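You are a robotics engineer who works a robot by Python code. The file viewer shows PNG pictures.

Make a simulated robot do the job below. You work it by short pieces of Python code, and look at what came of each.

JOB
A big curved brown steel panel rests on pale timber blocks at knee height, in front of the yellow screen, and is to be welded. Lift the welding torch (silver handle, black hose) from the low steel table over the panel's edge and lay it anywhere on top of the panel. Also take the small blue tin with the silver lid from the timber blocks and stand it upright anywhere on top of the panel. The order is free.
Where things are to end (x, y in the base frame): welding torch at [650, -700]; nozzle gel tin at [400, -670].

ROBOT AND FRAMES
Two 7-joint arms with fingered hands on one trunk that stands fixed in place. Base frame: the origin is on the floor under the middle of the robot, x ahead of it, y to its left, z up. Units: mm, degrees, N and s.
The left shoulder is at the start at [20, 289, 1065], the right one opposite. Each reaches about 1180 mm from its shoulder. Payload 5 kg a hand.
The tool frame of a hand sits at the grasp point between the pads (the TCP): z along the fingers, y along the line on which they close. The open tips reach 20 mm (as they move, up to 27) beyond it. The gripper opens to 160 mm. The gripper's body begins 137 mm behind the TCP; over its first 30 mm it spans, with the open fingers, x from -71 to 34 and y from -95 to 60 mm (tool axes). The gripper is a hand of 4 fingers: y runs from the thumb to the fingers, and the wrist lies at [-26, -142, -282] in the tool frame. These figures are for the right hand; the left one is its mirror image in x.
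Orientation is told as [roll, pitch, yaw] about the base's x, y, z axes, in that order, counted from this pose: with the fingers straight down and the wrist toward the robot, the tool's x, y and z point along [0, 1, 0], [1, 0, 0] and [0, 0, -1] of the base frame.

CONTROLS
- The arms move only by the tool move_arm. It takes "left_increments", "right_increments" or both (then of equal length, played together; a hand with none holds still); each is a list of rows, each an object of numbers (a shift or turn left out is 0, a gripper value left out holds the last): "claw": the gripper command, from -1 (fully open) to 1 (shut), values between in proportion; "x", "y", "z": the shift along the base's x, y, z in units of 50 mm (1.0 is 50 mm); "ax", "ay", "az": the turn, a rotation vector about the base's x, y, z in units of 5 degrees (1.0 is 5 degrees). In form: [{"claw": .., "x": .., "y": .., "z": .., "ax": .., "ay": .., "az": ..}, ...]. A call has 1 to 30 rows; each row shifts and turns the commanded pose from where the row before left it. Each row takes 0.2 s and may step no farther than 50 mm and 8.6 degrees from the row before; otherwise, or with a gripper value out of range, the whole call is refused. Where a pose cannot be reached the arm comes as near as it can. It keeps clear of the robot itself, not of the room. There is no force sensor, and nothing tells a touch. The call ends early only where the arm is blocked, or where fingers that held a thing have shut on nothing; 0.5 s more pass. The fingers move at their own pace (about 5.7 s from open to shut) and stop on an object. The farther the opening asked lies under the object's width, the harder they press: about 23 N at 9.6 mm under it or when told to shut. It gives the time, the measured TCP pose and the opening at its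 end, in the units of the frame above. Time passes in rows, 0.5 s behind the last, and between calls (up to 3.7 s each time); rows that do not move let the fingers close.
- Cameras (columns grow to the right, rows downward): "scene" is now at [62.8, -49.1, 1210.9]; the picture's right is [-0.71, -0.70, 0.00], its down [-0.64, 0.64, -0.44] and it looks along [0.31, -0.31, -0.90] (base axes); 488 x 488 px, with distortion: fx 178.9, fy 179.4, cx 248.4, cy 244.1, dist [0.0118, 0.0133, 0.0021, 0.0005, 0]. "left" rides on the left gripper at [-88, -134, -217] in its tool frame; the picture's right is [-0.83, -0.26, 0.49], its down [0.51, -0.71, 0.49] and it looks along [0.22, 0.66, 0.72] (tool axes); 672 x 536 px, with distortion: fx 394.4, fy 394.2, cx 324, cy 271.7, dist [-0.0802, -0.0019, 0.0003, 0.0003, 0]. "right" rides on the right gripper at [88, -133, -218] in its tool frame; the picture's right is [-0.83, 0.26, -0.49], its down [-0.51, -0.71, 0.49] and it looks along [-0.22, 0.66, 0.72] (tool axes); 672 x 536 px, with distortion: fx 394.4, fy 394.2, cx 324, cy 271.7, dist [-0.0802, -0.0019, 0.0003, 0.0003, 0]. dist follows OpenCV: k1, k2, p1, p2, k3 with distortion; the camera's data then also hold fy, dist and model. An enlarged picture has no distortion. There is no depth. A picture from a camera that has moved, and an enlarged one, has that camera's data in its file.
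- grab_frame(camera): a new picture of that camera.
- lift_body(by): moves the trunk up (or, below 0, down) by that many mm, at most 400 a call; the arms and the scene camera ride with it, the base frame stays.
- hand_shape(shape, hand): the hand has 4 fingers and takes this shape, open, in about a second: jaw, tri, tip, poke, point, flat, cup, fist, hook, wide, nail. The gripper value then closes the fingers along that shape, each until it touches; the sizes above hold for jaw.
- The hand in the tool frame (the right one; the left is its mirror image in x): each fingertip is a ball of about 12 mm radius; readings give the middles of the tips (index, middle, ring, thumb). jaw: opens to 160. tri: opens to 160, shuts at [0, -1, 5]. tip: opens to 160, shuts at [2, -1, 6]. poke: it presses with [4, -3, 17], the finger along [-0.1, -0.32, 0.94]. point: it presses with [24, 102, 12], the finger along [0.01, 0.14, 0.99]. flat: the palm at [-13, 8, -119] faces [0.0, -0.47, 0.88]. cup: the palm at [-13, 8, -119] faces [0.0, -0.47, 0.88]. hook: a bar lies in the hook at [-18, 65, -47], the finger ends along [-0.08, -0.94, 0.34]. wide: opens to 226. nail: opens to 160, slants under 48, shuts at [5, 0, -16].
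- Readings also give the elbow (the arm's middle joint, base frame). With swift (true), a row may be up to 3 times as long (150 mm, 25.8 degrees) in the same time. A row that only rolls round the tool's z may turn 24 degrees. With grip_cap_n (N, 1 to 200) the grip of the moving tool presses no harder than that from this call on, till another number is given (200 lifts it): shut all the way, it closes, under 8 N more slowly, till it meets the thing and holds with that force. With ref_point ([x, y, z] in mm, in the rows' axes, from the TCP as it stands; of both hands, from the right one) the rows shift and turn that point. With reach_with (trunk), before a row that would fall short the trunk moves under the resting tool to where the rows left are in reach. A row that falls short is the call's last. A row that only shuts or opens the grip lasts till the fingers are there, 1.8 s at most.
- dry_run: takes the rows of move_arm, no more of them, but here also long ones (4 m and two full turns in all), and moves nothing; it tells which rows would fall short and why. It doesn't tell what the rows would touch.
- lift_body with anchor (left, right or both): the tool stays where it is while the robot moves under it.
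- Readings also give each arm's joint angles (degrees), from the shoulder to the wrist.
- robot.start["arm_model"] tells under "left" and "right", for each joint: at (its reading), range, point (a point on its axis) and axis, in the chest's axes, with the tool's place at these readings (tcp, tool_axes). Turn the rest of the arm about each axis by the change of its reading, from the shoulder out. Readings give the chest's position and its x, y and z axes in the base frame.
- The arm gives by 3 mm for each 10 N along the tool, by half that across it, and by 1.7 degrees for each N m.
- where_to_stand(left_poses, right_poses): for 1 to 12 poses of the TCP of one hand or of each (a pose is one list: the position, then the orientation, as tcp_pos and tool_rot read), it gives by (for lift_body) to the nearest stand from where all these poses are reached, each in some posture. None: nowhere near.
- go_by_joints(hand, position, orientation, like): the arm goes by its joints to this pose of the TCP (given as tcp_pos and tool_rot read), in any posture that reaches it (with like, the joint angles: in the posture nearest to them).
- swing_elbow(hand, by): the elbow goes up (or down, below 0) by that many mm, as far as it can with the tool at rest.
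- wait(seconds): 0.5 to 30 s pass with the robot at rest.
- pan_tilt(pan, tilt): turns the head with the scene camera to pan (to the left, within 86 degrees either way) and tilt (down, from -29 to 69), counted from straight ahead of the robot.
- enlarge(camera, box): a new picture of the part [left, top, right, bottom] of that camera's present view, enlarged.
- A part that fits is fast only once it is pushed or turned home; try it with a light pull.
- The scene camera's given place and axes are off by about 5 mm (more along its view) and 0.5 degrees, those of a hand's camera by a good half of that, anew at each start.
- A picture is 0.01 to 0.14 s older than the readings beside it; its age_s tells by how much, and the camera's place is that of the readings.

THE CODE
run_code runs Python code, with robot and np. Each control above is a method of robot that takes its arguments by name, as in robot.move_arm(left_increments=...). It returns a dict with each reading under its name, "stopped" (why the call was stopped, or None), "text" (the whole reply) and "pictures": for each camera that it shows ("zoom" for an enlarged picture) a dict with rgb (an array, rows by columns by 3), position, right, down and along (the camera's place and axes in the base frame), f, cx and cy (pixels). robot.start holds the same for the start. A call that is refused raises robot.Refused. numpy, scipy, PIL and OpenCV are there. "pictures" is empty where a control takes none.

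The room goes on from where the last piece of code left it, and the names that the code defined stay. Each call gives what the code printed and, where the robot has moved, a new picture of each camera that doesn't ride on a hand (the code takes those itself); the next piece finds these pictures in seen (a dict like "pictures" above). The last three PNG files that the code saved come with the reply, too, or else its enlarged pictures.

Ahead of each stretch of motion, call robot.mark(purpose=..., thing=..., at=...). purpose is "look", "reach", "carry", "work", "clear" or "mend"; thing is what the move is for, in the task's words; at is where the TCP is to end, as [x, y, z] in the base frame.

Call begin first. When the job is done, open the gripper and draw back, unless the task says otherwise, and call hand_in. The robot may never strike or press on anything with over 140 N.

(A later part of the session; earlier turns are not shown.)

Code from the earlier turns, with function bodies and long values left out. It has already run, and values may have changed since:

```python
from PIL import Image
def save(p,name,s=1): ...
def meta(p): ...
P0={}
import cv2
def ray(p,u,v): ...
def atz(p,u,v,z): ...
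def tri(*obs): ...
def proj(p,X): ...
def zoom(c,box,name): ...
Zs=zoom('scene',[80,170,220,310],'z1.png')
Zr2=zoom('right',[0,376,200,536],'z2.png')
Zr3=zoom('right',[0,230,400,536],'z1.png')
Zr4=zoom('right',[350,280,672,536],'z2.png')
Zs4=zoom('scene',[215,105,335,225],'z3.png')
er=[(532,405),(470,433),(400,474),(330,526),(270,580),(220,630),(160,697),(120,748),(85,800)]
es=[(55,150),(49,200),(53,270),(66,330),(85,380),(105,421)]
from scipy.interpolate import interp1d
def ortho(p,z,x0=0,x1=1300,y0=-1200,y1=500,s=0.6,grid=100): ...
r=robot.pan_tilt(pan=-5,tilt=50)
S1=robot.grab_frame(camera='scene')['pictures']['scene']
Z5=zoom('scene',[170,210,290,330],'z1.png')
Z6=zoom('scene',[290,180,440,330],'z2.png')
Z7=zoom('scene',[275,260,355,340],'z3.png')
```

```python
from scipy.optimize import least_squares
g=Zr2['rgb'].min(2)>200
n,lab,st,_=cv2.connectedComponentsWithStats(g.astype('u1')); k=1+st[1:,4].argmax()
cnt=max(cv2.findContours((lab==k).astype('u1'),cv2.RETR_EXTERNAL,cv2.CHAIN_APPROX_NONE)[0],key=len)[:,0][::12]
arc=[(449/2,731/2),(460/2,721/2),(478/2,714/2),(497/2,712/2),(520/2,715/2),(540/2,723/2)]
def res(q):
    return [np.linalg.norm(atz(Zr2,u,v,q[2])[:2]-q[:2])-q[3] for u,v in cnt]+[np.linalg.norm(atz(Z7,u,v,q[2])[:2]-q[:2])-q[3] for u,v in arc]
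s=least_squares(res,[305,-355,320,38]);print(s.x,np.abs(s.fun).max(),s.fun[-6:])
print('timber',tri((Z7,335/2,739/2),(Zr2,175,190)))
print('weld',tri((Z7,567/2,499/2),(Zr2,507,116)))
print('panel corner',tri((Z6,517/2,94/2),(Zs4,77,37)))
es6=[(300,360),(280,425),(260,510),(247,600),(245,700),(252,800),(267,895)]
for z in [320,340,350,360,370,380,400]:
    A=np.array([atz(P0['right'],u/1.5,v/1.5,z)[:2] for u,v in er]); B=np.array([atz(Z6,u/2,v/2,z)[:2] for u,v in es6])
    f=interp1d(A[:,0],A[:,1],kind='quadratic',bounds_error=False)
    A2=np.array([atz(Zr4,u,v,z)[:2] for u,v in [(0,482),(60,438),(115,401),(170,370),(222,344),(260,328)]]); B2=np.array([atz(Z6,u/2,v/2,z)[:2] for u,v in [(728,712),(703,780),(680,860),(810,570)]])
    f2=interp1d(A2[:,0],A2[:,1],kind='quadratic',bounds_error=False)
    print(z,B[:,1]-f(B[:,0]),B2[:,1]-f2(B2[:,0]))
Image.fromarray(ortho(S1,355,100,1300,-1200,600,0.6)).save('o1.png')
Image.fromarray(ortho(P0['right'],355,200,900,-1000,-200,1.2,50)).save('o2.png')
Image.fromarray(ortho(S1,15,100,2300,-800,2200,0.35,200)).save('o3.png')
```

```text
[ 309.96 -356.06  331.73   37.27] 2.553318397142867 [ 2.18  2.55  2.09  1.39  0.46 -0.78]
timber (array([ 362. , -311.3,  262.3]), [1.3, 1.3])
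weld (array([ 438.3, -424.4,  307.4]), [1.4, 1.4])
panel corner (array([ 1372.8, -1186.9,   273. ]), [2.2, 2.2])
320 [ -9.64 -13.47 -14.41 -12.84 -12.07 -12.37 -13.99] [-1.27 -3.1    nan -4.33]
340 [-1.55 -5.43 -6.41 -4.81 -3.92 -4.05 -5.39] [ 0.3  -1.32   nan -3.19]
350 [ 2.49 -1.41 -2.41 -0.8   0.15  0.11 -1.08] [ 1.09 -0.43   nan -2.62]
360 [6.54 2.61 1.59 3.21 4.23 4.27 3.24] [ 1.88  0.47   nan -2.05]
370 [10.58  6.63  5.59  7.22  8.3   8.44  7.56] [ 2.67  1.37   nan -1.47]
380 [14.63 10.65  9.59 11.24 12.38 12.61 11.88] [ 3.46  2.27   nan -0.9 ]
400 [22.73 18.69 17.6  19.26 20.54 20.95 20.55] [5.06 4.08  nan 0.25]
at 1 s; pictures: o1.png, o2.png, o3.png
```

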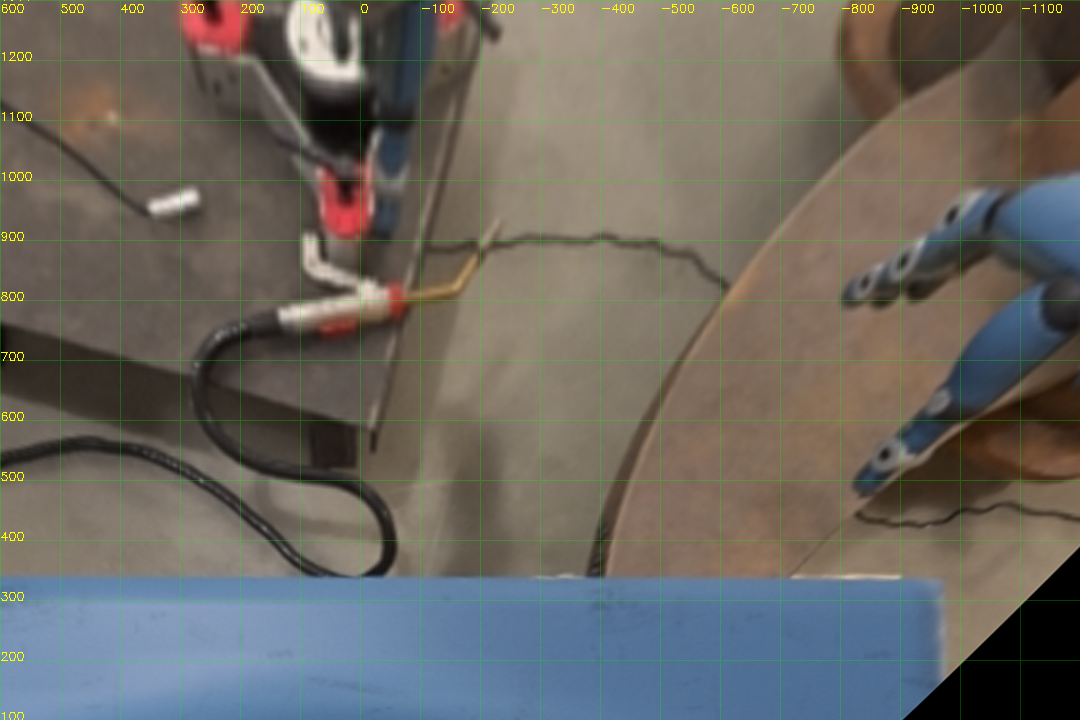

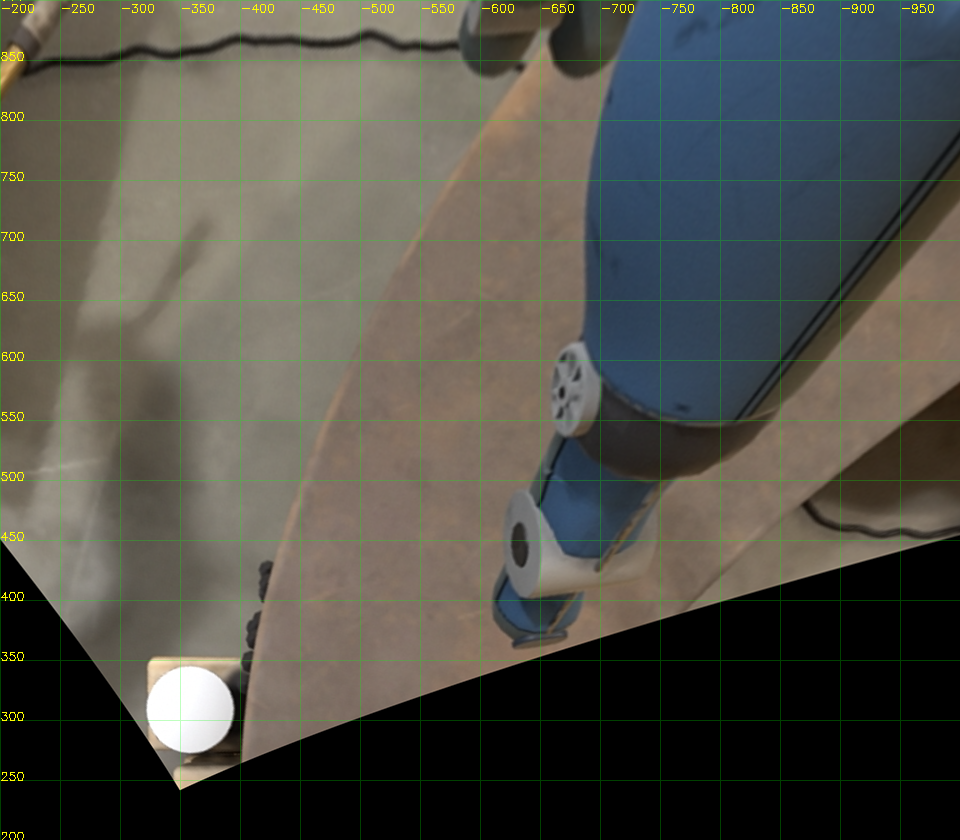

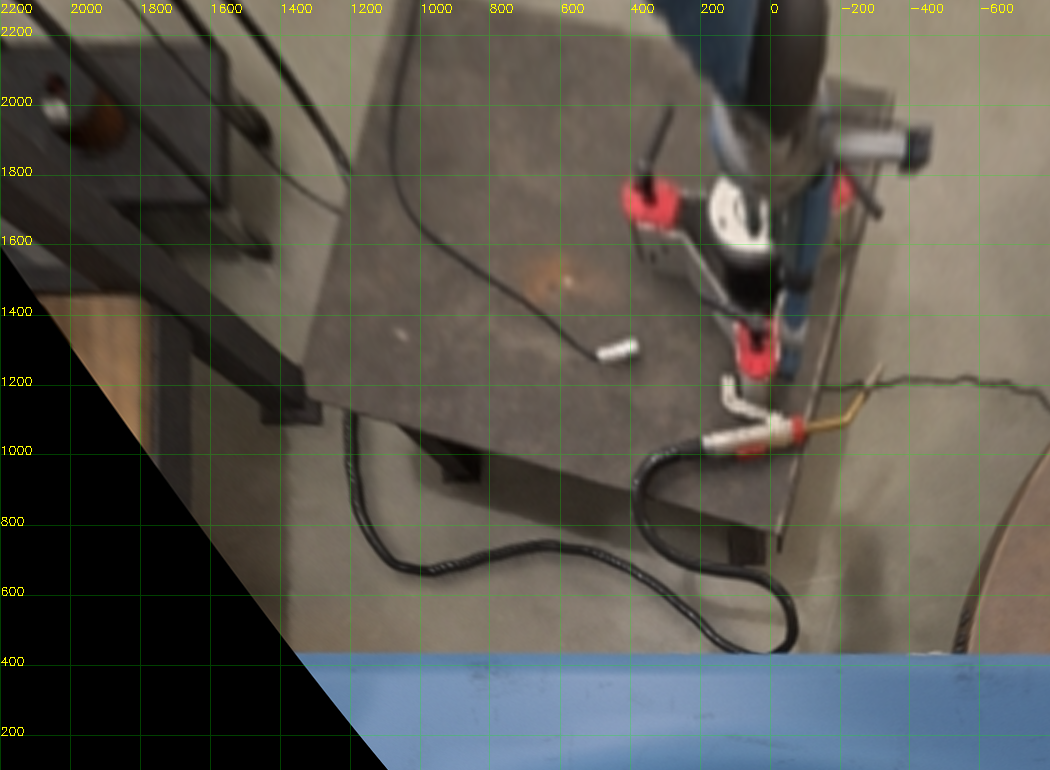

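```python
from scipy.spatial.transform import Rotation as Ro, Slerp
from scipy.interpolate import CubicSpline
last=r
def RR(e): return Ro.from_euler('xyz',e,degrees=True)
R0=np.array([[0,1,0],[1,0,0],[0,0,-1]],float).T
def Rt(e): return RR(e).as_matrix()@R0
def cl(w): return float(np.clip(1-w/80,-1,1))
def row(dp,dr,w=None):
    d=dict(x=float(dp[0]/50),y=float(dp[1]/50),z=float(dp[2]/50),ax=float(dr[0]/5),ay=float(dr[1]/5),az=float(dr[2]/5))
    if w is not None: d['claw']=cl(w)
    return d
def longrows(h,wps):
    p=np.array(last[h+'_tcp_pos']);R=RR(last[h+'_tool_rot']);out=[]
    for q,e in wps:
        out.append(row(np.array(q)-p,(RR(e)*R.inv()).as_rotvec(degrees=True)));p=np.array(q,float);R=RR(e)
    return out
def path(h,pts,e,w=None,v=40,blend=60,rot_span=(0,1),n=None,start=None):
    p0=np.array(last[h+'_tcp_pos'] if start is None else start[0],float);Ra=RR(last[h+'_tool_rot'] if start is None else start[1])
    P=[p0]+[np.array(q,float) for q in pts]; D=[P[0]]
    for i in range(1,len(P)-1):
        a=P[i-1]-P[i];b=P[i+1]-P[i];la=np.linalg.norm(a);lb=np.linalg.norm(b)
        A=P[i]+a/la*min(blend,la*.5);B=P[i]+b/lb*min(blend,lb*.5)
        D+=[(1-t)**2*A+2*t*(1-t)*P[i]+t*t*B for t in np.linspace(0,1,15)]
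    D.append(P[-1]);D=np.array(D);s=np.r_[0,np.cumsum(np.linalg.norm(np.diff(D,axis=0),axis=1)+1e-9)]
    rv=(RR(e)*Ra.inv()).as_rotvec(degrees=True)
    if n is None: n=int(max(3,np.ceil(1.5*s[-1]/v),np.ceil(1.5*np.linalg.norm(rv)/(rot_span[1]-rot_span[0])/7)))
    t=np.linspace(0,1,n+1);u=3*t*t-2*t**3
    Q=np.stack([np.interp(u*s[-1],s,D[:,k]) for k in range(3)],1)
    ur=np.clip((u-rot_span[0])/(rot_span[1]-rot_span[0]),0,1)
    return [row(Q[i+1]-Q[i],rv*(ur[i+1]-ur[i]),w) for i in range(n)]
def show(r,hs=('right',)):
    print('t',r['clock'],'stopped',r['stopped'],'chest',r['chest position'])
    for h in hs: print(h,*[r[h+'_'+k] for k in ['tcp_pos','tool_rot','width','fingertips','joint angles','elbow']])
def mv(**k):
    global last
    last=robot.move_arm(**k); show(last,[h for h in ('left','right') if h+'_increments' in k]); return last
W=[([310,-352,420],[0,0,12]),([310,-352,305],[0,0,12]),([310,-352,440],[0,0,12]),([400,-666,440],[0,0,0]),([400,-666,385],[0,0,0]),([400,-666,500],[0,0,0]),([785,100,450],[0,0,9]),([789,100,327],[0,0,9]),([760,90,470],[0,0,9]),([640,-630,470],[0,0,9]),([640,-630,380],[0,0,9])]
print(robot.dry_run(right_increments=longrows('right',W))['text'])
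WL=[([732,-33,660],[0,0,0])]*6+[([600,450,720],[0,0,0])]*5
print(robot.dry_run(right_increments=longrows('right',W),left_increments=longrows('left',WL))['text'])
print(robot.where_to_stand(right_poses=[list(p)+list(e) for p,e in W])['text'])
```

```text
right hand would fall short: row 7, 8, 9, 10 (row 7: the arm would meet the other arm; short by 141.0 mm and 1.0 degrees; another posture of the arm reaches the last pose; with reach_with the robot looks for a place from which the rows are in reach)
right fingertips at the last pose, as now bent (base frame): [[726.0, -605.0, 377.0], [732.0, -635.0, 376.0], [737.0, -663.0, 382.0], [546.0, -645.0, 378.0]]
every row is in reach
left fingertips at the last pose, as now bent (base frame): [[690.0, 440.0, 716.0], [691.0, 470.0, 715.0], [692.0, 499.0, 721.0], [506.0, 451.0, 718.0]]
right fingertips at the last pose, as now bent (base frame): [[726.0, -605.0, 377.0], [732.0, -635.0, 376.0], [737.0, -663.0, 382.0], [546.0, -645.0, 378.0]]
by: None
at 1 s; pictures: scene
```

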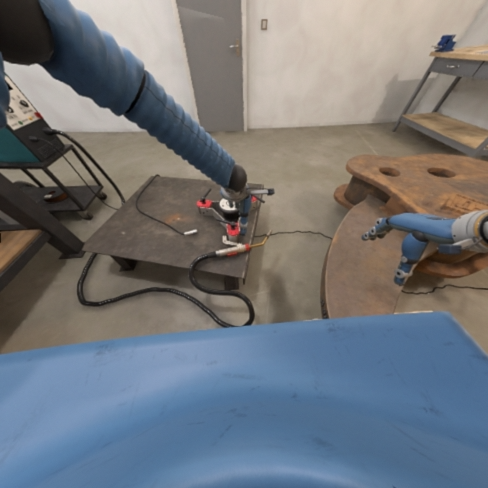

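```python
robot.mark(purpose='reach',thing='small blue tin with the silver lid',at=[310,-352,305])
last=robot.hand_shape(shape='tri',hand='right');show(last)
mv(right_increments=path('right',[[309,-352,480],[309,-352,415]],[0,0,10],w=108,blend=65))
R1=robot.grab_frame(camera='right')['pictures']['right'];save(R1,'r.png',1.5);print(meta(R1))
print(proj(R1,[310,-356,330]))
```

```text
t 2.4 stopped None chest [6.8, -3.3, 1064.1]
right [425.3, -503.8, 717.4] [0.1, 0.2, 0.0] 158.3 [[15.0, 91.8, 5.4], [-14.4, 92.6, 6.1], [-45.3, -11.1, -79.6], [0.2, -92.8, 3.4]] [159.3, 30.4, -36.0, 140.7, -37.7, 27.4, -8.9] [179.2, -533.9, 1409.2]
t 4.8 stopped None chest [7.0, -3.2, 1064.1]
right [388.3, -457.8, 642.0] [0.4, 0.0, 2.6] 109.8 [[14.9, 66.5, 6.8], [-15.9, 65.5, 5.9], [-45.4, -11.8, -87.5], [0.1, -68.2, 4.8]] [143.2, 33.4, -30.7, 144.7, -33.2, 44.3, -17.1] [262.2, -549.1, 1340.1]
{'position': array([ 250.1, -376.8,  861. ]), 'right': array([ 0.3 , -0.82,  0.48]), 'down': array([-0.69, -0.53, -0.49]), 'along': array([ 0.66, -0.18, -0.72]), 'f': 394.4, 'cx': 324.0, 'cy': 271.7, 'fy': 394.2, 'dist': array([-0.08, -0.  ,  0.  ,  0.  ,  0.  ]), 'model': 'radial', 'age_s': 0.026}
[[ 97.09 458.34]]
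at 5 s; pictures: scene, r.png
```

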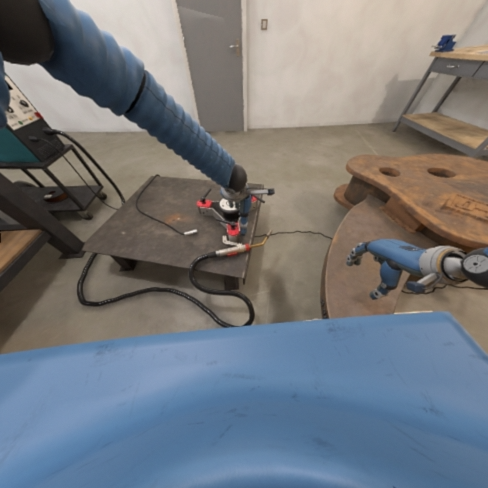

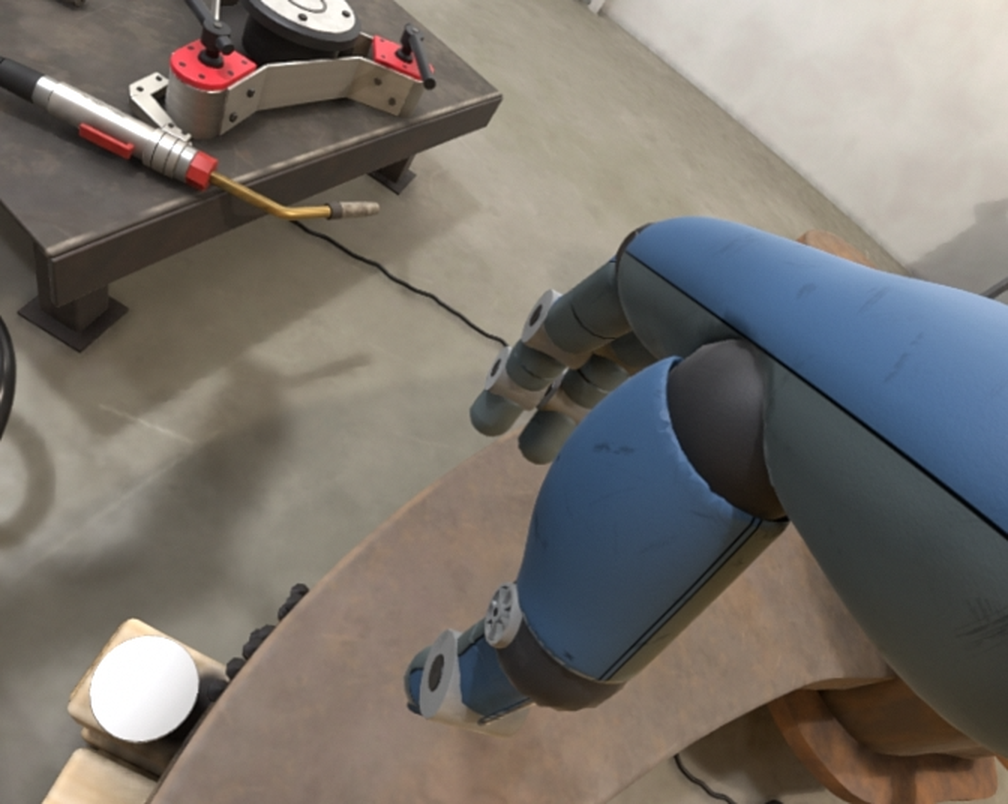

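```python
print(last['text'])
for pts in ([[309,-352,480],[309,-352,415]],[[375,-440,540],[309,-352,415]],[[309,-352,415]]):
    rows=path('right',pts,[0,0,10],w=108,blend=65)
    print(len(rows),robot.dry_run(right_increments=rows)['text'])
```

```text
clock: 4.8
left_tcp_pos: [732.1, -33.4, 659.6]
left_tool_rot: [0.1, 0.1, 0.0]
left_width: 159.4
left_shape: jaw
left_fingertips: [[-10.6, 91.2, 4.9], [18.6, 92.8, 5.4], [48.8, 92.8, -0.2], [0.0, -93.4, 2.9]]
left_joint angles: [117.5, -4.2, 35.3, 92.3, 70.9, 37.8, -68.9]
left_elbow: [427.2, 235.1, 1247.3]
right_tcp_pos: [388.3, -457.8, 642.0]
right_tool_rot: [0.4, 0.0, 2.6]
right_width: 109.8
right_shape: tri
right_fingertips: [[14.9, 66.5, 6.8], [-15.9, 65.5, 5.9], [-45.4, -11.8, -87.5], [0.1, -68.2, 4.8]]
right_joint angles: [143.2, 33.4, -30.7, 144.7, -33.2, 44.3, -17.1]
right_elbow: [262.2, -549.1, 1340.1]
right hand out of reach, approached as far as the arm can: row 5 (row 5: joint 4 at its end (1 is at the shoulder); short by 12.0 mm and 0.0 degrees)
right joints allow a turn about the tool's z of: [0.0, -30.0]
trunk travel left (down, up): [-67.0, 623.0]
chest position: [7.0, -3.2, 1064.1]
chest axes: [[1.0, 0.0, -0.0067], [0.0, 1.0, 0.0031], [0.0067, -0.0031, 1.0]]
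head pan, tilt: [-4.9, 49.9]
11 right hand would fall short: row 2, 3 (row 2: joint 4 at its end (1 is at the shoulder); short by 17.0 mm and 0.0 degrees; another posture of the arm reaches the last pose; with reach_with the robot looks for a place from which the rows are in reach)
right fingertips at the last pose, as now bent (base frame): [[371.0, -326.0, 410.0], [376.0, -356.0, 411.0], [305.0, -398.0, 504.0], [241.0, -364.0, 412.0]]
11 every row is in reach
right fingertips at the last pose, as now bent (base frame): [[371.0, -326.0, 410.0], [376.0, -356.0, 411.0], [305.0, -398.0, 504.0], [241.0, -364.0, 412.0]]
10 every row is in reach
right fingertips at the last pose, as now bent (base frame): [[371.0, -326.0, 410.0], [376.0, -356.0, 411.0], [306.0, -398.0, 504.0], [242.0, -364.0, 412.0]]
at 5 s; pictures: scene
```

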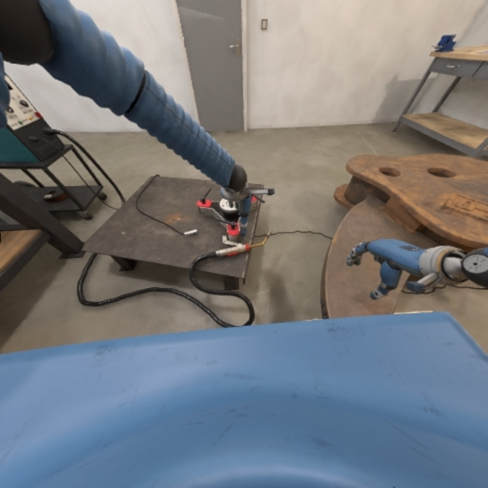

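```python
def go(**k):
    t=robot.dry_run(**{a:b for a,b in k.items() if a.endswith('increments')})['text']
    if not t.startswith('every row'): print('NOT MOVED',t); return False
    mv(**k)
    ex=[l for l in last['text'].split('\n') if not any(l.startswith(s) for s in ('clock','left_','right_','trunk','chest','head'))]
    if ex: print(ex)
    return True
robot.mark(purpose='reach',thing='small blue tin with the silver lid',at=[310,-352,305])
go(right_increments=path('right',[[310,-353,400]],[0,0,8],w=108))
R2=robot.grab_frame(camera='right')['pictures']['right'];save(R2,'r.png',1.5);print(meta(R2))
print(proj(R2,[310,-356,330]))
Z8=zoom('right',[130,270,390,478],'z1.png');save(Z8,'z1.png',1.5)
```

```text
t 7.6 stopped None chest [6.5, -2.9, 1064.7]
right [309.7, -352.6, 401.4] [-0.2, 0.2, 8.2] 109.9 [[14.9, 66.5, 6.8], [-16.5, 67.0, 5.9], [-45.4, -11.8, -87.5], [0.1, -68.2, 4.8]] [86.4, 37.1, 2.8, 131.1, -25.7, 73.8, -31.8] [378.6, -560.4, 1009.2]
["right joints allow a turn about the tool's z of: [300.0, -200.0]"]
{'position': array([ 164.8, -283.7,  619.6]), 'right': array([ 0.38, -0.79,  0.49]), 'down': array([-0.63, -0.6 , -0.49]), 'along': array([ 0.68, -0.12, -0.72]), 'f': 394.4, 'cx': 324.0, 'cy': 271.7, 'fy': 394.2, 'dist': array([-0.08, -0.  ,  0.  ,  0.  ,  0.  ]), 'model': 'radial', 'age_s': 0.029}
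[[287.49 386.85]]
(538, 672, 3) {'position': array([ 164.8, -283.7,  619.6]), 'right': array([ 0.38, -0.79,  0.49]), 'down': array([-0.63, -0.6 , -0.49]), 'along': array([ 0.68, -0.12, -0.72]), 'f': 972.5, 'cx': 503.3, 'cy': 4.2, 'age_s': 0.029}
at 8 s; pictures: scene, r.png, z1.png
```

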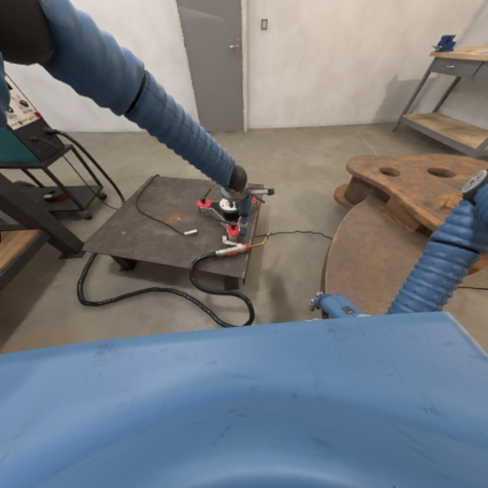

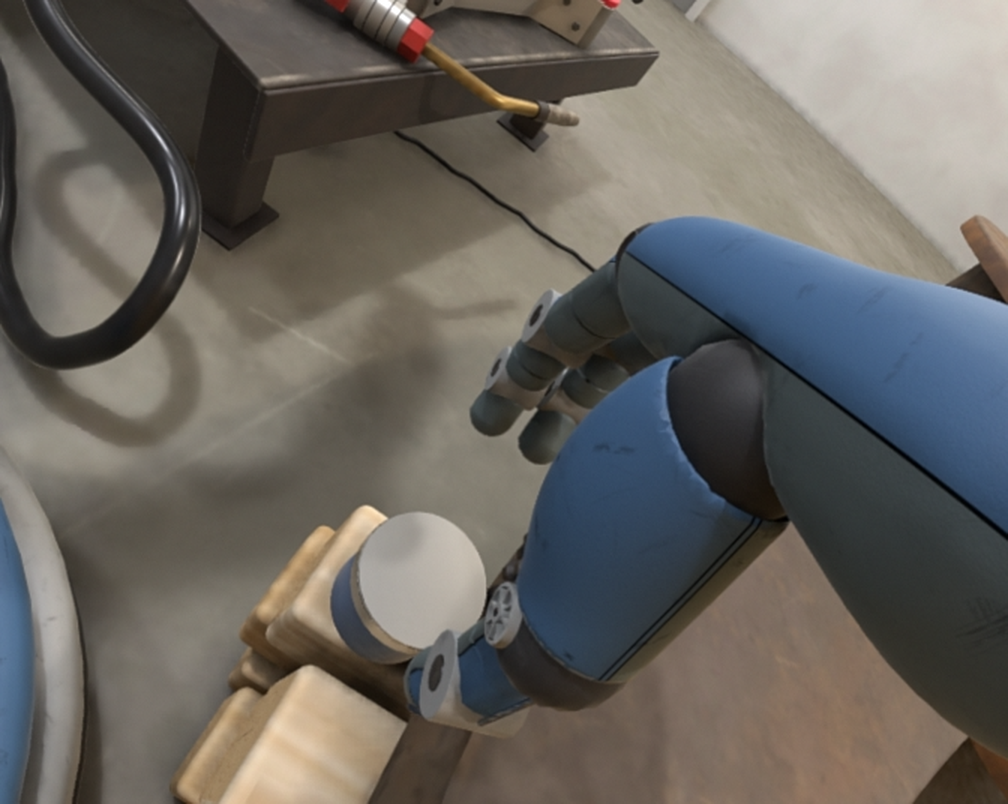

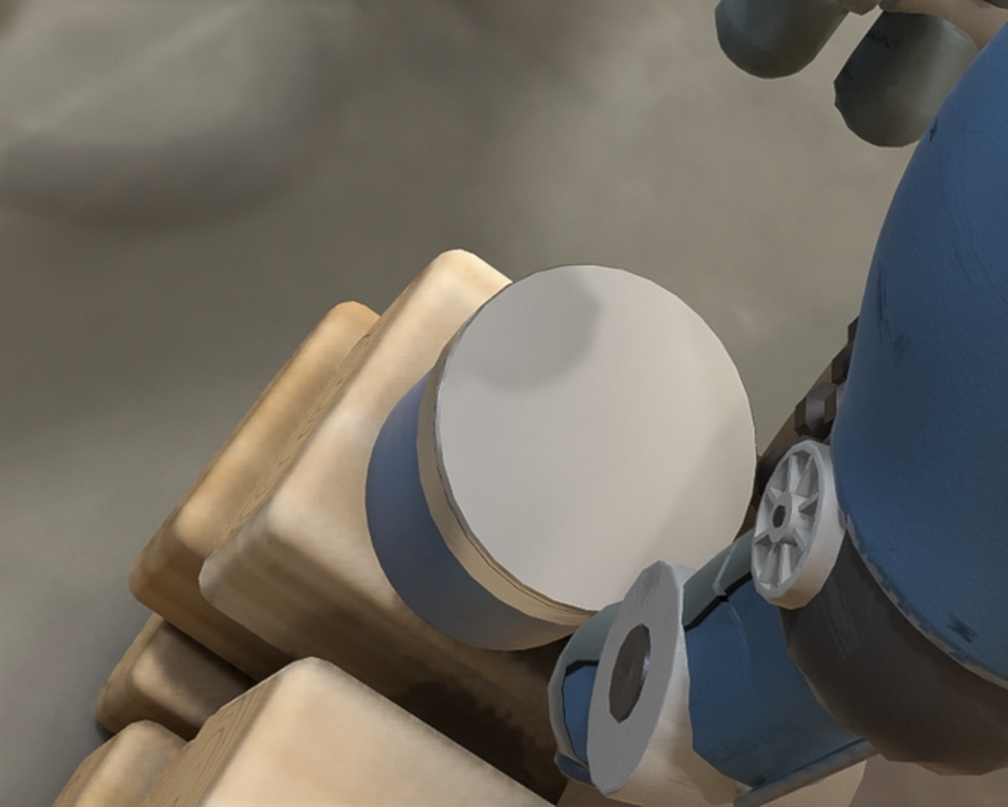

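```python
rim=np.array([(590,265),(650,278),(700,318),(738,375),(756,440),(748,515),(560,603),(500,568),(458,505),(440,430),(447,360),(480,310),(530,275)])/1.5
def res(q):
    return [np.linalg.norm(atz(Zr2,u,v,q[2])[:2]-q[:2])-q[3] for u,v in cnt[::4]]+[np.linalg.norm(atz(Z8,u,v,q[2])[:2]-q[:2])-q[3] for u,v in rim]
s=least_squares(res,[305,-355,320,38]);print(s.x,s.fun);T=s.x
bot=np.array([(376,440),(367,490),(372,540),(400,598),(450,638),(500,650),(540,645)])/1.5
for dr in (0,1,2):
    s=least_squares(lambda q:[np.linalg.norm(atz(Z8,u,v,q[0])[:2]-T[:2])-(T[3]-dr) for u,v in bot],[280]);print(dr,s.x,s.fun)
band=np.array([(417,440),(428,505),(465,570),(520,612),(570,626)])/1.5
s=least_squares(lambda q:[np.linalg.norm(atz(Z8,u,v,q[0])[:2]-T[:2])-(T[3]-.5) for u,v in band],[280]);print('band',s.x,s.fun)
print('timber2',tri((Z8,310/1.5,662/1.5),(Zr2,35,474),(R1,82/1.5,750/1.5)))
print('timber1',tri((Z8,455/1.5,255/1.5),(Zr2,175,194),(R1,133/1.5,621/1.5)))
for z in (340,350,360):
    print(z,[atz(R2,u/1.5,v/1.5,z)[:2] for u,v in [(468,745),(438,800)]],[atz(R1,u/1.5,v/1.5,z)[:2] for u,v in [(150,800),(200,720)]],[atz(Zr2,u,v,z)[:2] for u,v in [(185,535)]])
```

```text
[ 310.28 -354.64  326.98   37.76] [-1.11 -1.56 -1.38 -1.22 -0.81 -0.07  0.41  0.54  0.79  0.55  0.3  -0.11 -0.61 -1.23  1.37  1.65  0.31 -0.35 -0.48 -0.58 -1.04 -0.21 -0.21  0.36  1.68  1.46
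  1.55]
0 [276.39] [ 0.46  0.52  0.73  0.63 -0.31 -1.6  -2.75]
1 [272.76] [ 0.76  0.47  0.48  0.34 -0.4  -1.34 -2.1 ]
2 [269.14] [ 1.1   0.44  0.24  0.04 -0.47 -1.02 -1.37]
band [311.88] [ 0.85  0.17 -0.19 -0.44 -0.55]
timber2 (array([ 255.7, -335.9,  262. ]), [1.7, 1.3, 1.6])
timber1 (array([ 360.3, -311.4,  258. ]), [2.2, 0.9, 1.3])
340 [array([ 245.68, -407.33]), array([ 218.4, -404. ])] [array([ 246.82, -399.95]), array([ 306.25, -402.78])] [array([ 256.03, -401.4 ])]
350 [array([ 242.79, -402.91]), array([ 216.49, -399.7 ])] [array([ 246.88, -399.51]), array([ 305.17, -402.28])] [array([ 256.61, -401.66])]
360 [array([ 239.9 , -398.49]), array([ 214.57, -395.4 ])] [array([ 246.94, -399.06]), array([ 304.09, -401.78])] [array([ 257.19, -401.93])]
at 8 s; pictures: none, as the robot has not moved
```

```python
Z9=zoom('scene',[295,260,375,340],'z1.png');save(Z9,'z1.png',2)
for e in ([-14,0,10],[-10,0,12]):
    print(robot.dry_run(right_increments=path('right',[[310,-354,304]],e,w=108,v=25,rot_span=(0,.6)))['text'])
```

```text
(488, 488, 3) {'position': array([  97.4,  -10.2, 1228.3]), 'right': array([-0.09, -1.  , -0.  ]), 'down': array([-0.77,  0.07, -0.64]), 'along': array([ 0.64, -0.05, -0.77]), 'f': 1102.4, 'cx': -284.6, 'cy': -95.8, 'age_s': 0.032}
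every row is in reach
right fingertips at the last pose, as now bent (base frame): [[373.0, -330.0, 295.0], [379.0, -359.0, 303.0], [303.0, -379.0, 400.0], [243.0, -367.0, 300.0]]
every row is in reach
right fingertips at the last pose, as now bent (base frame): [[372.0, -327.0, 296.0], [379.0, -357.0, 302.0], [305.0, -385.0, 398.0], [244.0, -369.0, 300.0]]
at 8 s; pictures: scene, z1.png
```

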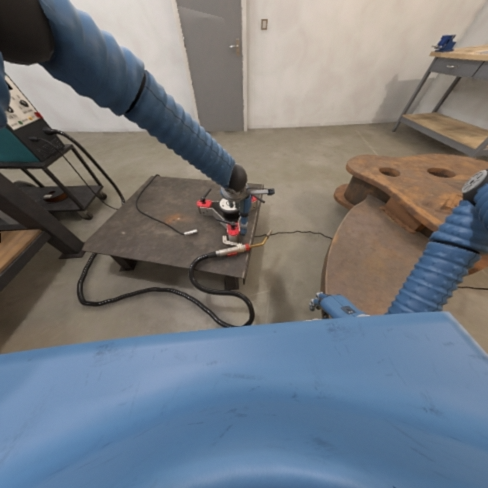

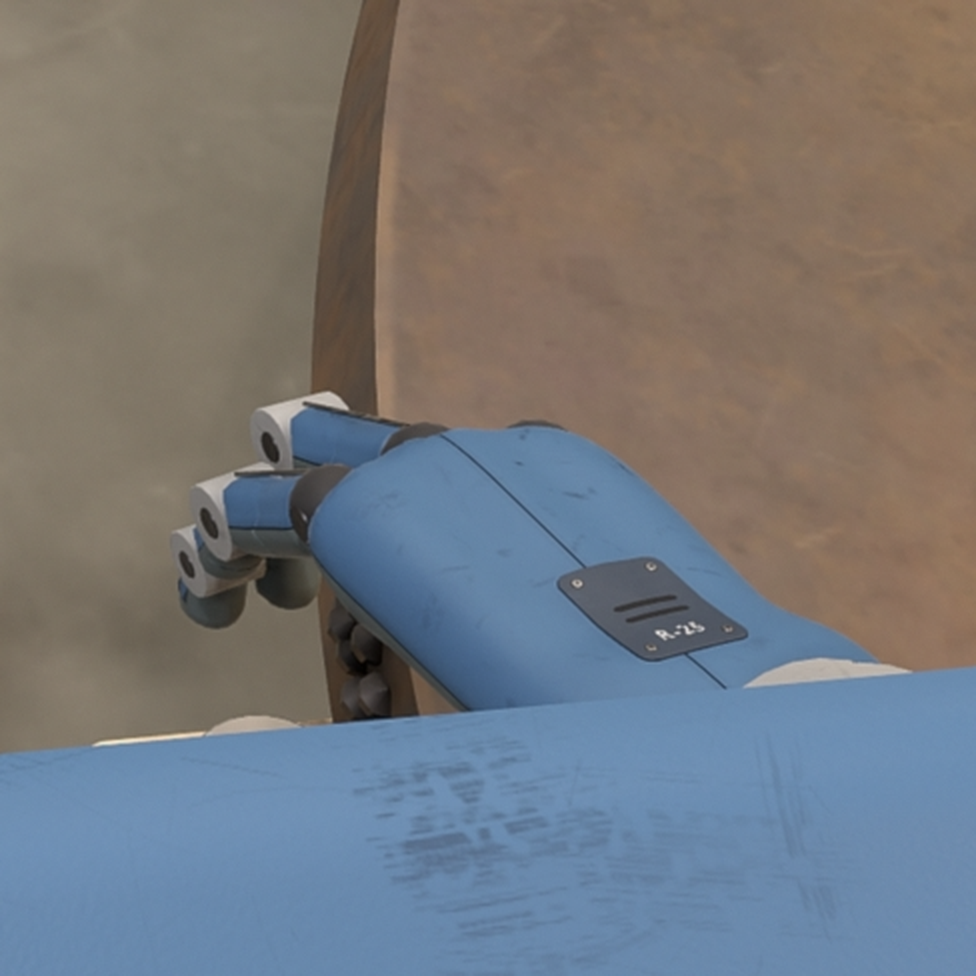

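```python
robot.mark(purpose='reach',thing='small blue tin with the silver lid',at=[310,-354,304])
ok=go(right_increments=path('right',[[310.5,-353.5,304]],[-10,0,12],w=104,v=25,rot_span=(0,.6)))
R3=robot.grab_frame(camera='right')['pictures']['right'];save(R3,'r0.png',1.5)
if ok and last['stopped'] is None and np.linalg.norm(np.array(last['right_tcp_pos'])-[310.5,-353.5,304])<4:
    mv(right_increments=[{'claw':cl(55)},{}])
R4=robot.grab_frame(camera='right')['pictures']['right'];save(R4,'r.png',1.5)
```

```text
t 9.7 stopped None chest [8.0, -2.9, 1066.2]
right [309.9, -353.4, 305.3] [-9.8, 0.0, 11.9] 105.1 [[15.4, 63.9, 6.9], [-15.3, 63.2, 6.3], [-44.7, -10.9, -85.6], [-0.4, -64.6, 4.6]] [72.0, 28.7, 10.3, 118.4, -16.9, 79.2, -37.5] [383.7, -498.8, 910.3]
["right joints allow a turn about the tool's z of: [320.0, -180.0]"]
t 11.6 stopped None chest [8.1, -2.9, 1066.2]
right [310.2, -352.7, 304.9] [-9.8, 0.0, 11.9] 60.5 [[15.6, 40.3, 6.2], [-16.4, 41.2, 5.6], [-45.3, -8.9, -99.7], [-0.4, -47.8, 5.1]] [71.9, 28.7, 10.3, 118.3, -17.0, 79.1, -37.4] [383.7, -498.8, 910.3]
at 12 s; pictures: scene, r0.png, r.png
```

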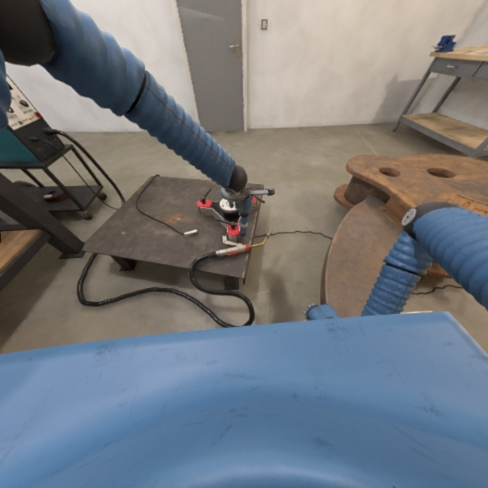

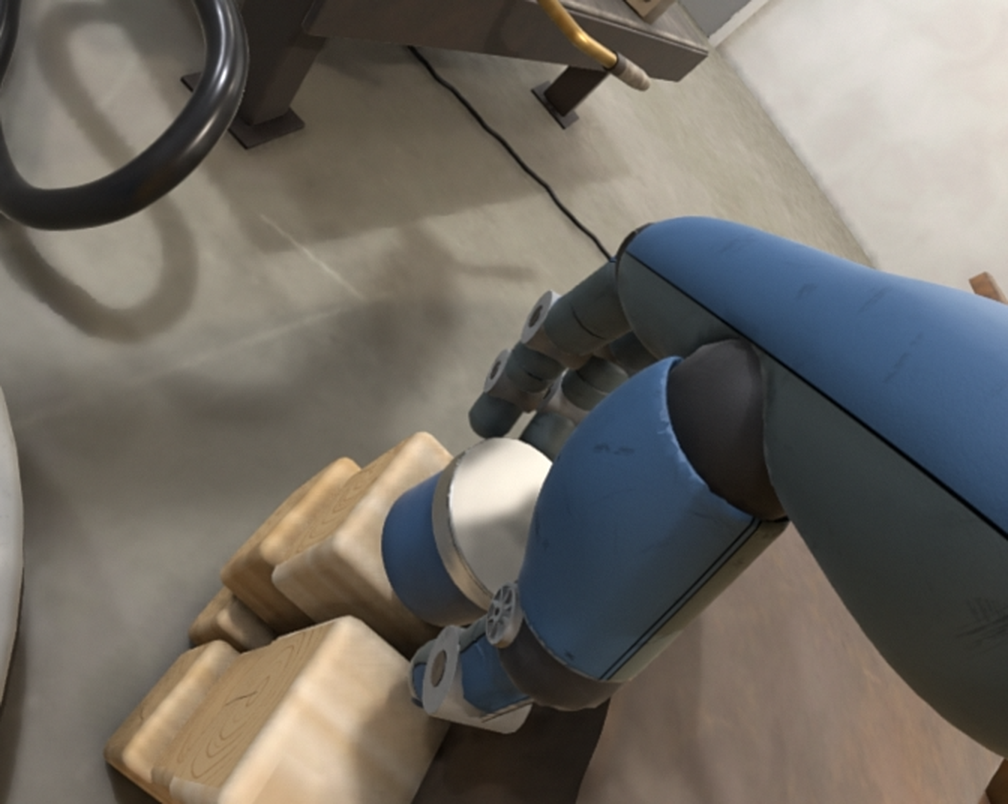

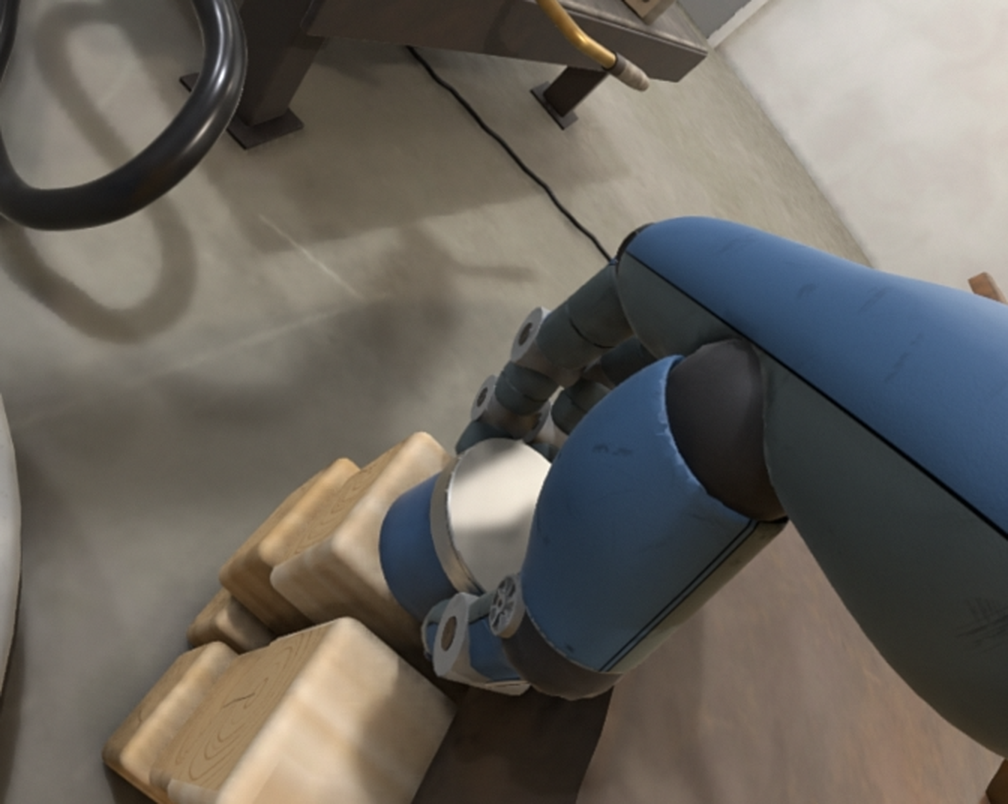

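```python
Z10=zoom('right',[220,270,460,536],'z1.png');save(Z10,'z1.png',1.5)
rim3=np.array([(500,437),(527,443),(548,458),(470,447),(452,475),(447,510),(455,545),(475,577),(490,593)])/1.5
def res(q):
    return [np.linalg.norm(atz(Zr2,u,v,q[2])[:2]-q[:2])-q[3] for u,v in cnt[::4]]+[np.linalg.norm(atz(Z8,u,v,q[2])[:2]-q[:2])-q[3] for u,v in rim]+[np.linalg.norm(atz(R3,u,v,q[2])[:2]-q[:2])-q[3] for u,v in rim3]
s=least_squares(res,[305,-355,320,38]);print(s.x,s.fun);T=s.x
bot3=np.array([(400,496),(386,520),(382,550),(392,585),(415,614),(440,626)])/1.5
for dr in (0,1,2):
    s=least_squares(lambda q:[np.linalg.norm(atz(R3,u,v,q[0])[:2]-T[:2])-(T[3]-dr) for u,v in bot3],[280]);print(dr,s.x,s.fun)
for z in (340,350,360): print(z,[atz(R3,u/1.5,v/1.5,z)[:2] for u,v in [(609,703),(601,745),(583,790)]])
for z in (260,270,280): print(z,[atz(R4,u/1.5,v/1.5,z)[:2] for u,v in [(455,715),(430,765),(411,800)]])
```

```text
(538, 672, 3) {'position': array([ 153.8, -259.4,  503.2]), 'right': array([ 0.4 , -0.67,  0.62]), 'down': array([-0.57, -0.71, -0.4 ]), 'along': array([ 0.71, -0.2 , -0.67]), 'f': 756.7, 'cx': 303.3, 'cy': 3.3, 'age_s': 0.021}
[ 310.72 -354.23  325.53   38.21] [-1.94 -2.36 -2.07 -1.72 -1.1  -0.13  0.49  0.66  0.86  0.49  0.06 -0.59 -1.34 -2.05  0.91  1.5   0.46  0.04  0.04 -0.06 -1.41 -0.87 -1.12 -0.68  0.64  0.5
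  0.8   1.12  1.23  0.93  1.8   1.89  2.2   1.54 -0.16 -0.57]
0 [272.57] [-0.47  0.29  0.88  0.38 -0.47 -1.71]
1 [270.53] [ 0.11  0.38  0.68  0.1  -0.51 -1.34]
2 [268.48] [ 0.75  0.49  0.49 -0.17 -0.53 -0.91]
340 [array([ 264.54, -414.67]), array([ 248.77, -416.85]), array([ 230.91, -414.89])]
350 [array([ 257.76, -405.22]), array([ 242.95, -407.26]), array([ 226.17, -405.43])]
360 [array([ 250.99, -395.77]), array([ 237.13, -397.68]), array([ 221.44, -395.96])]
260 [array([ 255.53, -402.17]), array([ 231.36, -401.81]), array([ 215.47, -401.  ])]
270 [array([ 251.34, -396.29]), array([ 228.17, -395.95]), array([ 212.93, -395.18])]
280 [array([ 247.16, -390.42]), array([ 224.98, -390.1 ]), array([ 210.4 , -389.35])]
at 12 s; pictures: z1.png
```

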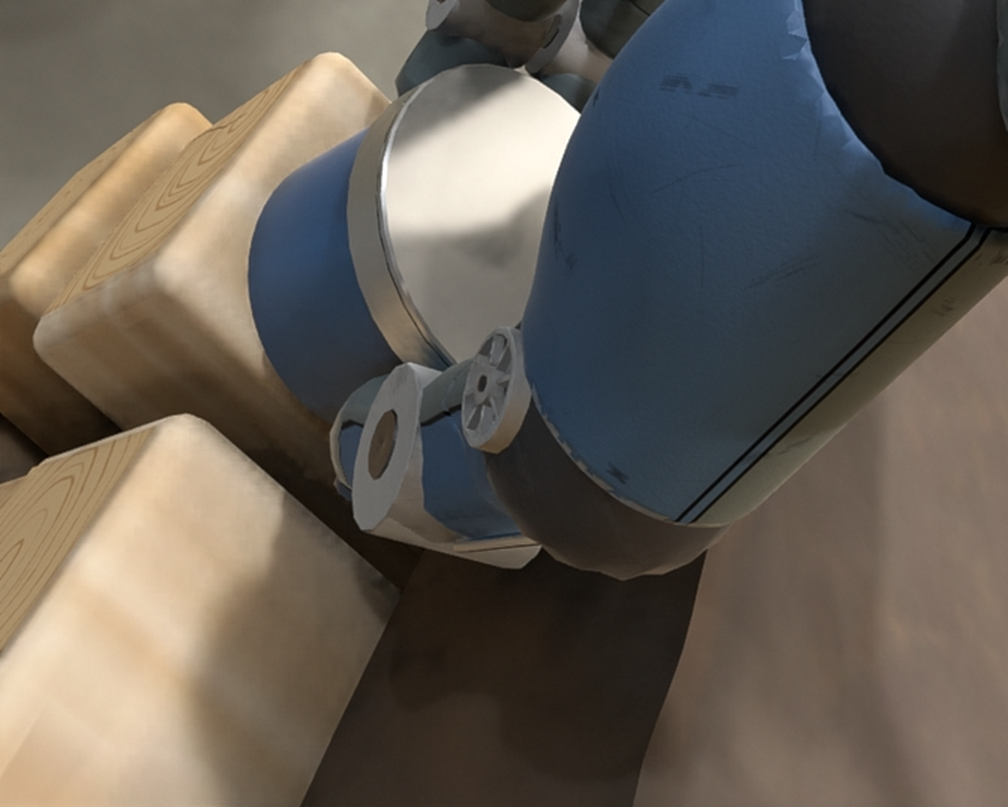

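```python
robot.mark(purpose='carry',thing='small blue tin with the silver lid',at=[401,-668,394])
rows=path('right',[[310,-350,452],[401,-668,452],[401,-668,416]],last['right_tool_rot'],w=46,v=42,blend=45)
go(right_increments=rows)
R5=robot.grab_frame(camera='right')['pictures']['right'];save(R5,'r.png',1.5)
Z11=zoom('scene',[335,260,415,340],'z1.png');save(Z11,'z1.png',2)
```

```text
t 16.3 stopped None chest [7.5, -4.9, 1063.7]
right [400.6, -670.1, 416.9] [-10.2, -0.1, 11.8] 60.1 [[15.8, 39.7, 6.0], [-14.9, 39.7, 6.3], [-44.9, -7.2, -103.2], [-0.4, -47.8, 5.1]] [105.9, 48.5, -21.6, 105.8, -52.0, 49.4, -14.3] [303.3, -630.7, 1112.8]
["right joints allow a turn about the tool's z of: [340.0, -280.0]"]
(488, 488, 3) {'position': array([  97.6,  -12.1, 1227.4]), 'right': array([-0.09, -1.  , -0.  ]), 'down': array([-0.77,  0.07, -0.64]), 'along': array([ 0.64, -0.05, -0.77]), 'f': 1103.5, 'cx': -523.1, 'cy': -94.0, 'age_s': 0.034}
at 16 s; pictures: scene, r.png, z1.png
```

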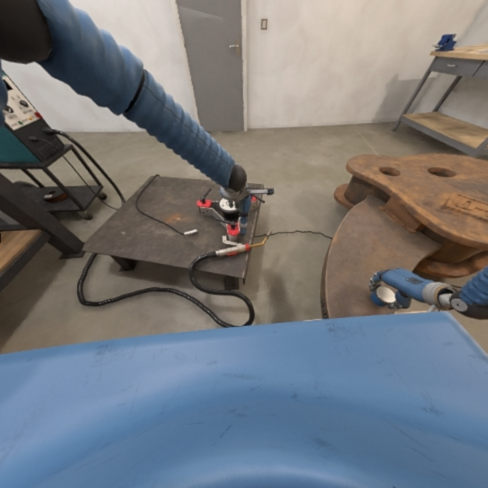

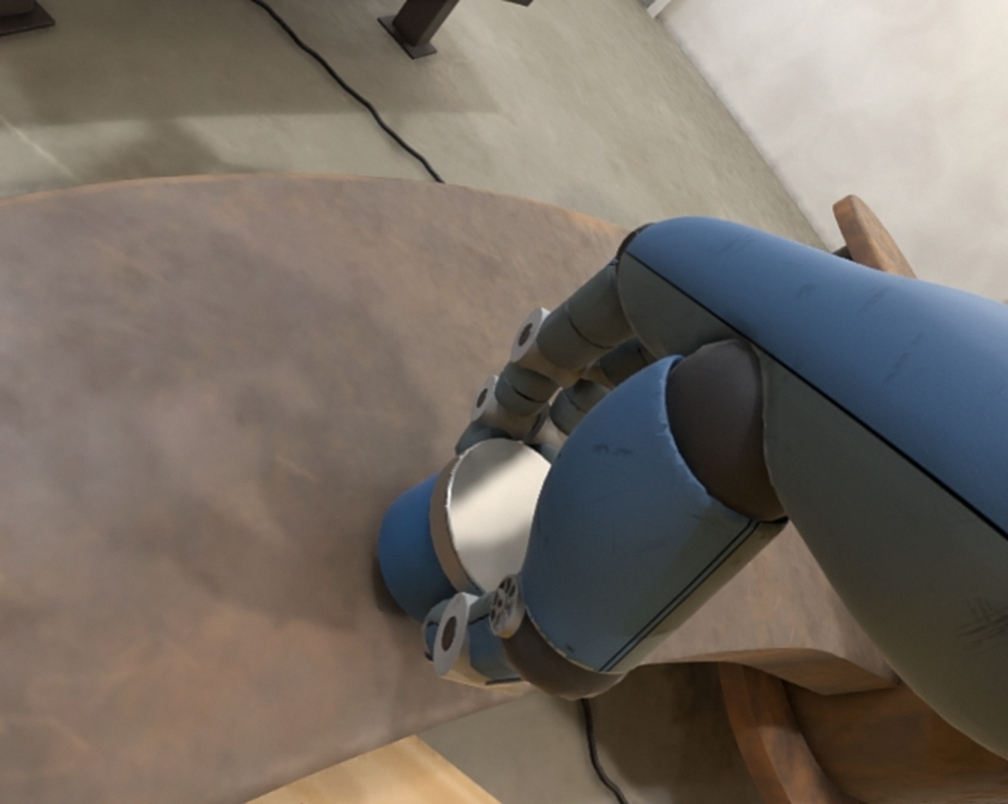

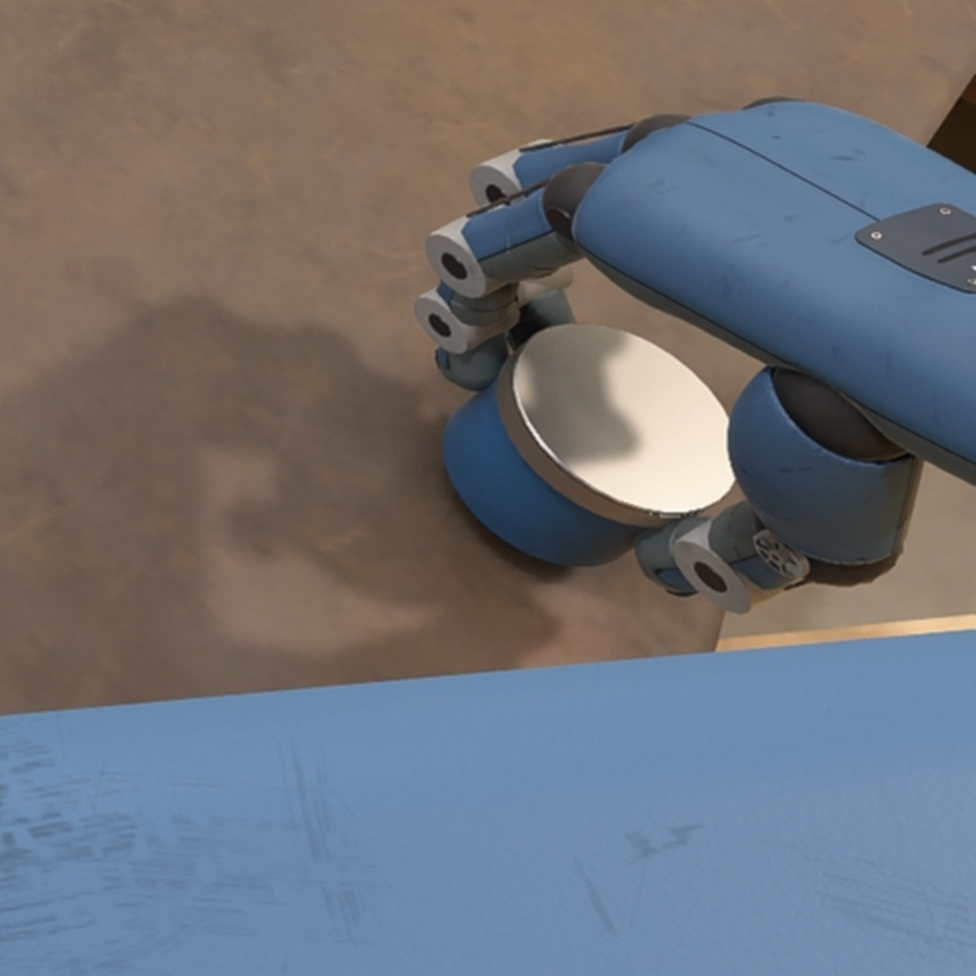

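```python
def feat(p,z,b):
    im=ortho(p,z,*b,s=1,grid=10000).astype('f4'); g=(im[...,0]-im[...,2])/(im.sum(2)+1)
    return cv2.GaussianBlur(g,(0,0),1.5)-cv2.GaussianBlur(g,(0,0),8)
for b in [(380,470,-590,-510),(470,600,-620,-520),(330,400,-590,-520),(560,700,-640,-560)]:
    for nm,A in (('r0',Zr3),('sc',Z6)):
        sc=[]
        for z in range(335,375):
            a=feat(A,z,b);c=feat(R5,z,b);sc.append((round(float((a*c).sum()/np.sqrt((a*a).sum()*(c*c).sum())),2),z))
        print(b,nm,sorted(sc)[::-1][:3])
for b in [(450,600,-700,-620),(600,750,-720,-600)]:
    sc=[]
    for z in range(335,375):
        a=feat(Z6,z,b);c=feat(R5,z,b);sc.append((round(float((a*c).sum()/np.sqrt((a*a).sum()*(c*c).sum())),2),z))
    print(b,sorted(sc)[::-1][:3])
Image.fromarray(ortho(R5,353,200,900,-1000,-200,1.2,50)).save('o2.png')
```

```text
(380, 470, -590, -510) r0 [(0.83, 361), (0.82, 362), (0.82, 360)]
(380, 470, -590, -510) sc [(0.62, 361), (0.61, 360), (0.59, 362)]
(470, 600, -620, -520) r0 [(0.73, 360), (0.72, 361), (0.72, 359)]
(470, 600, -620, -520) sc [(0.51, 360), (0.5, 361), (0.5, 359)]
(330, 400, -590, -520) r0 [(0.85, 363), (0.85, 362), (0.84, 364)]
(330, 400, -590, -520) sc [(0.07, 374), (0.07, 373), (0.07, 372)]
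(560, 700, -640, -560) r0 [(0.37, 360), (0.37, 359), (0.37, 358)]
(560, 700, -640, -560) sc [(0.31, 359), (0.3, 360), (0.29, 358)]
(450, 600, -700, -620) [(0.02, 374), (0.01, 373), (-0.0, 355)]
(600, 750, -720, -600) [(0.02, 361), (0.02, 360), (0.02, 359)]
at 16 s; pictures: o2.png
```

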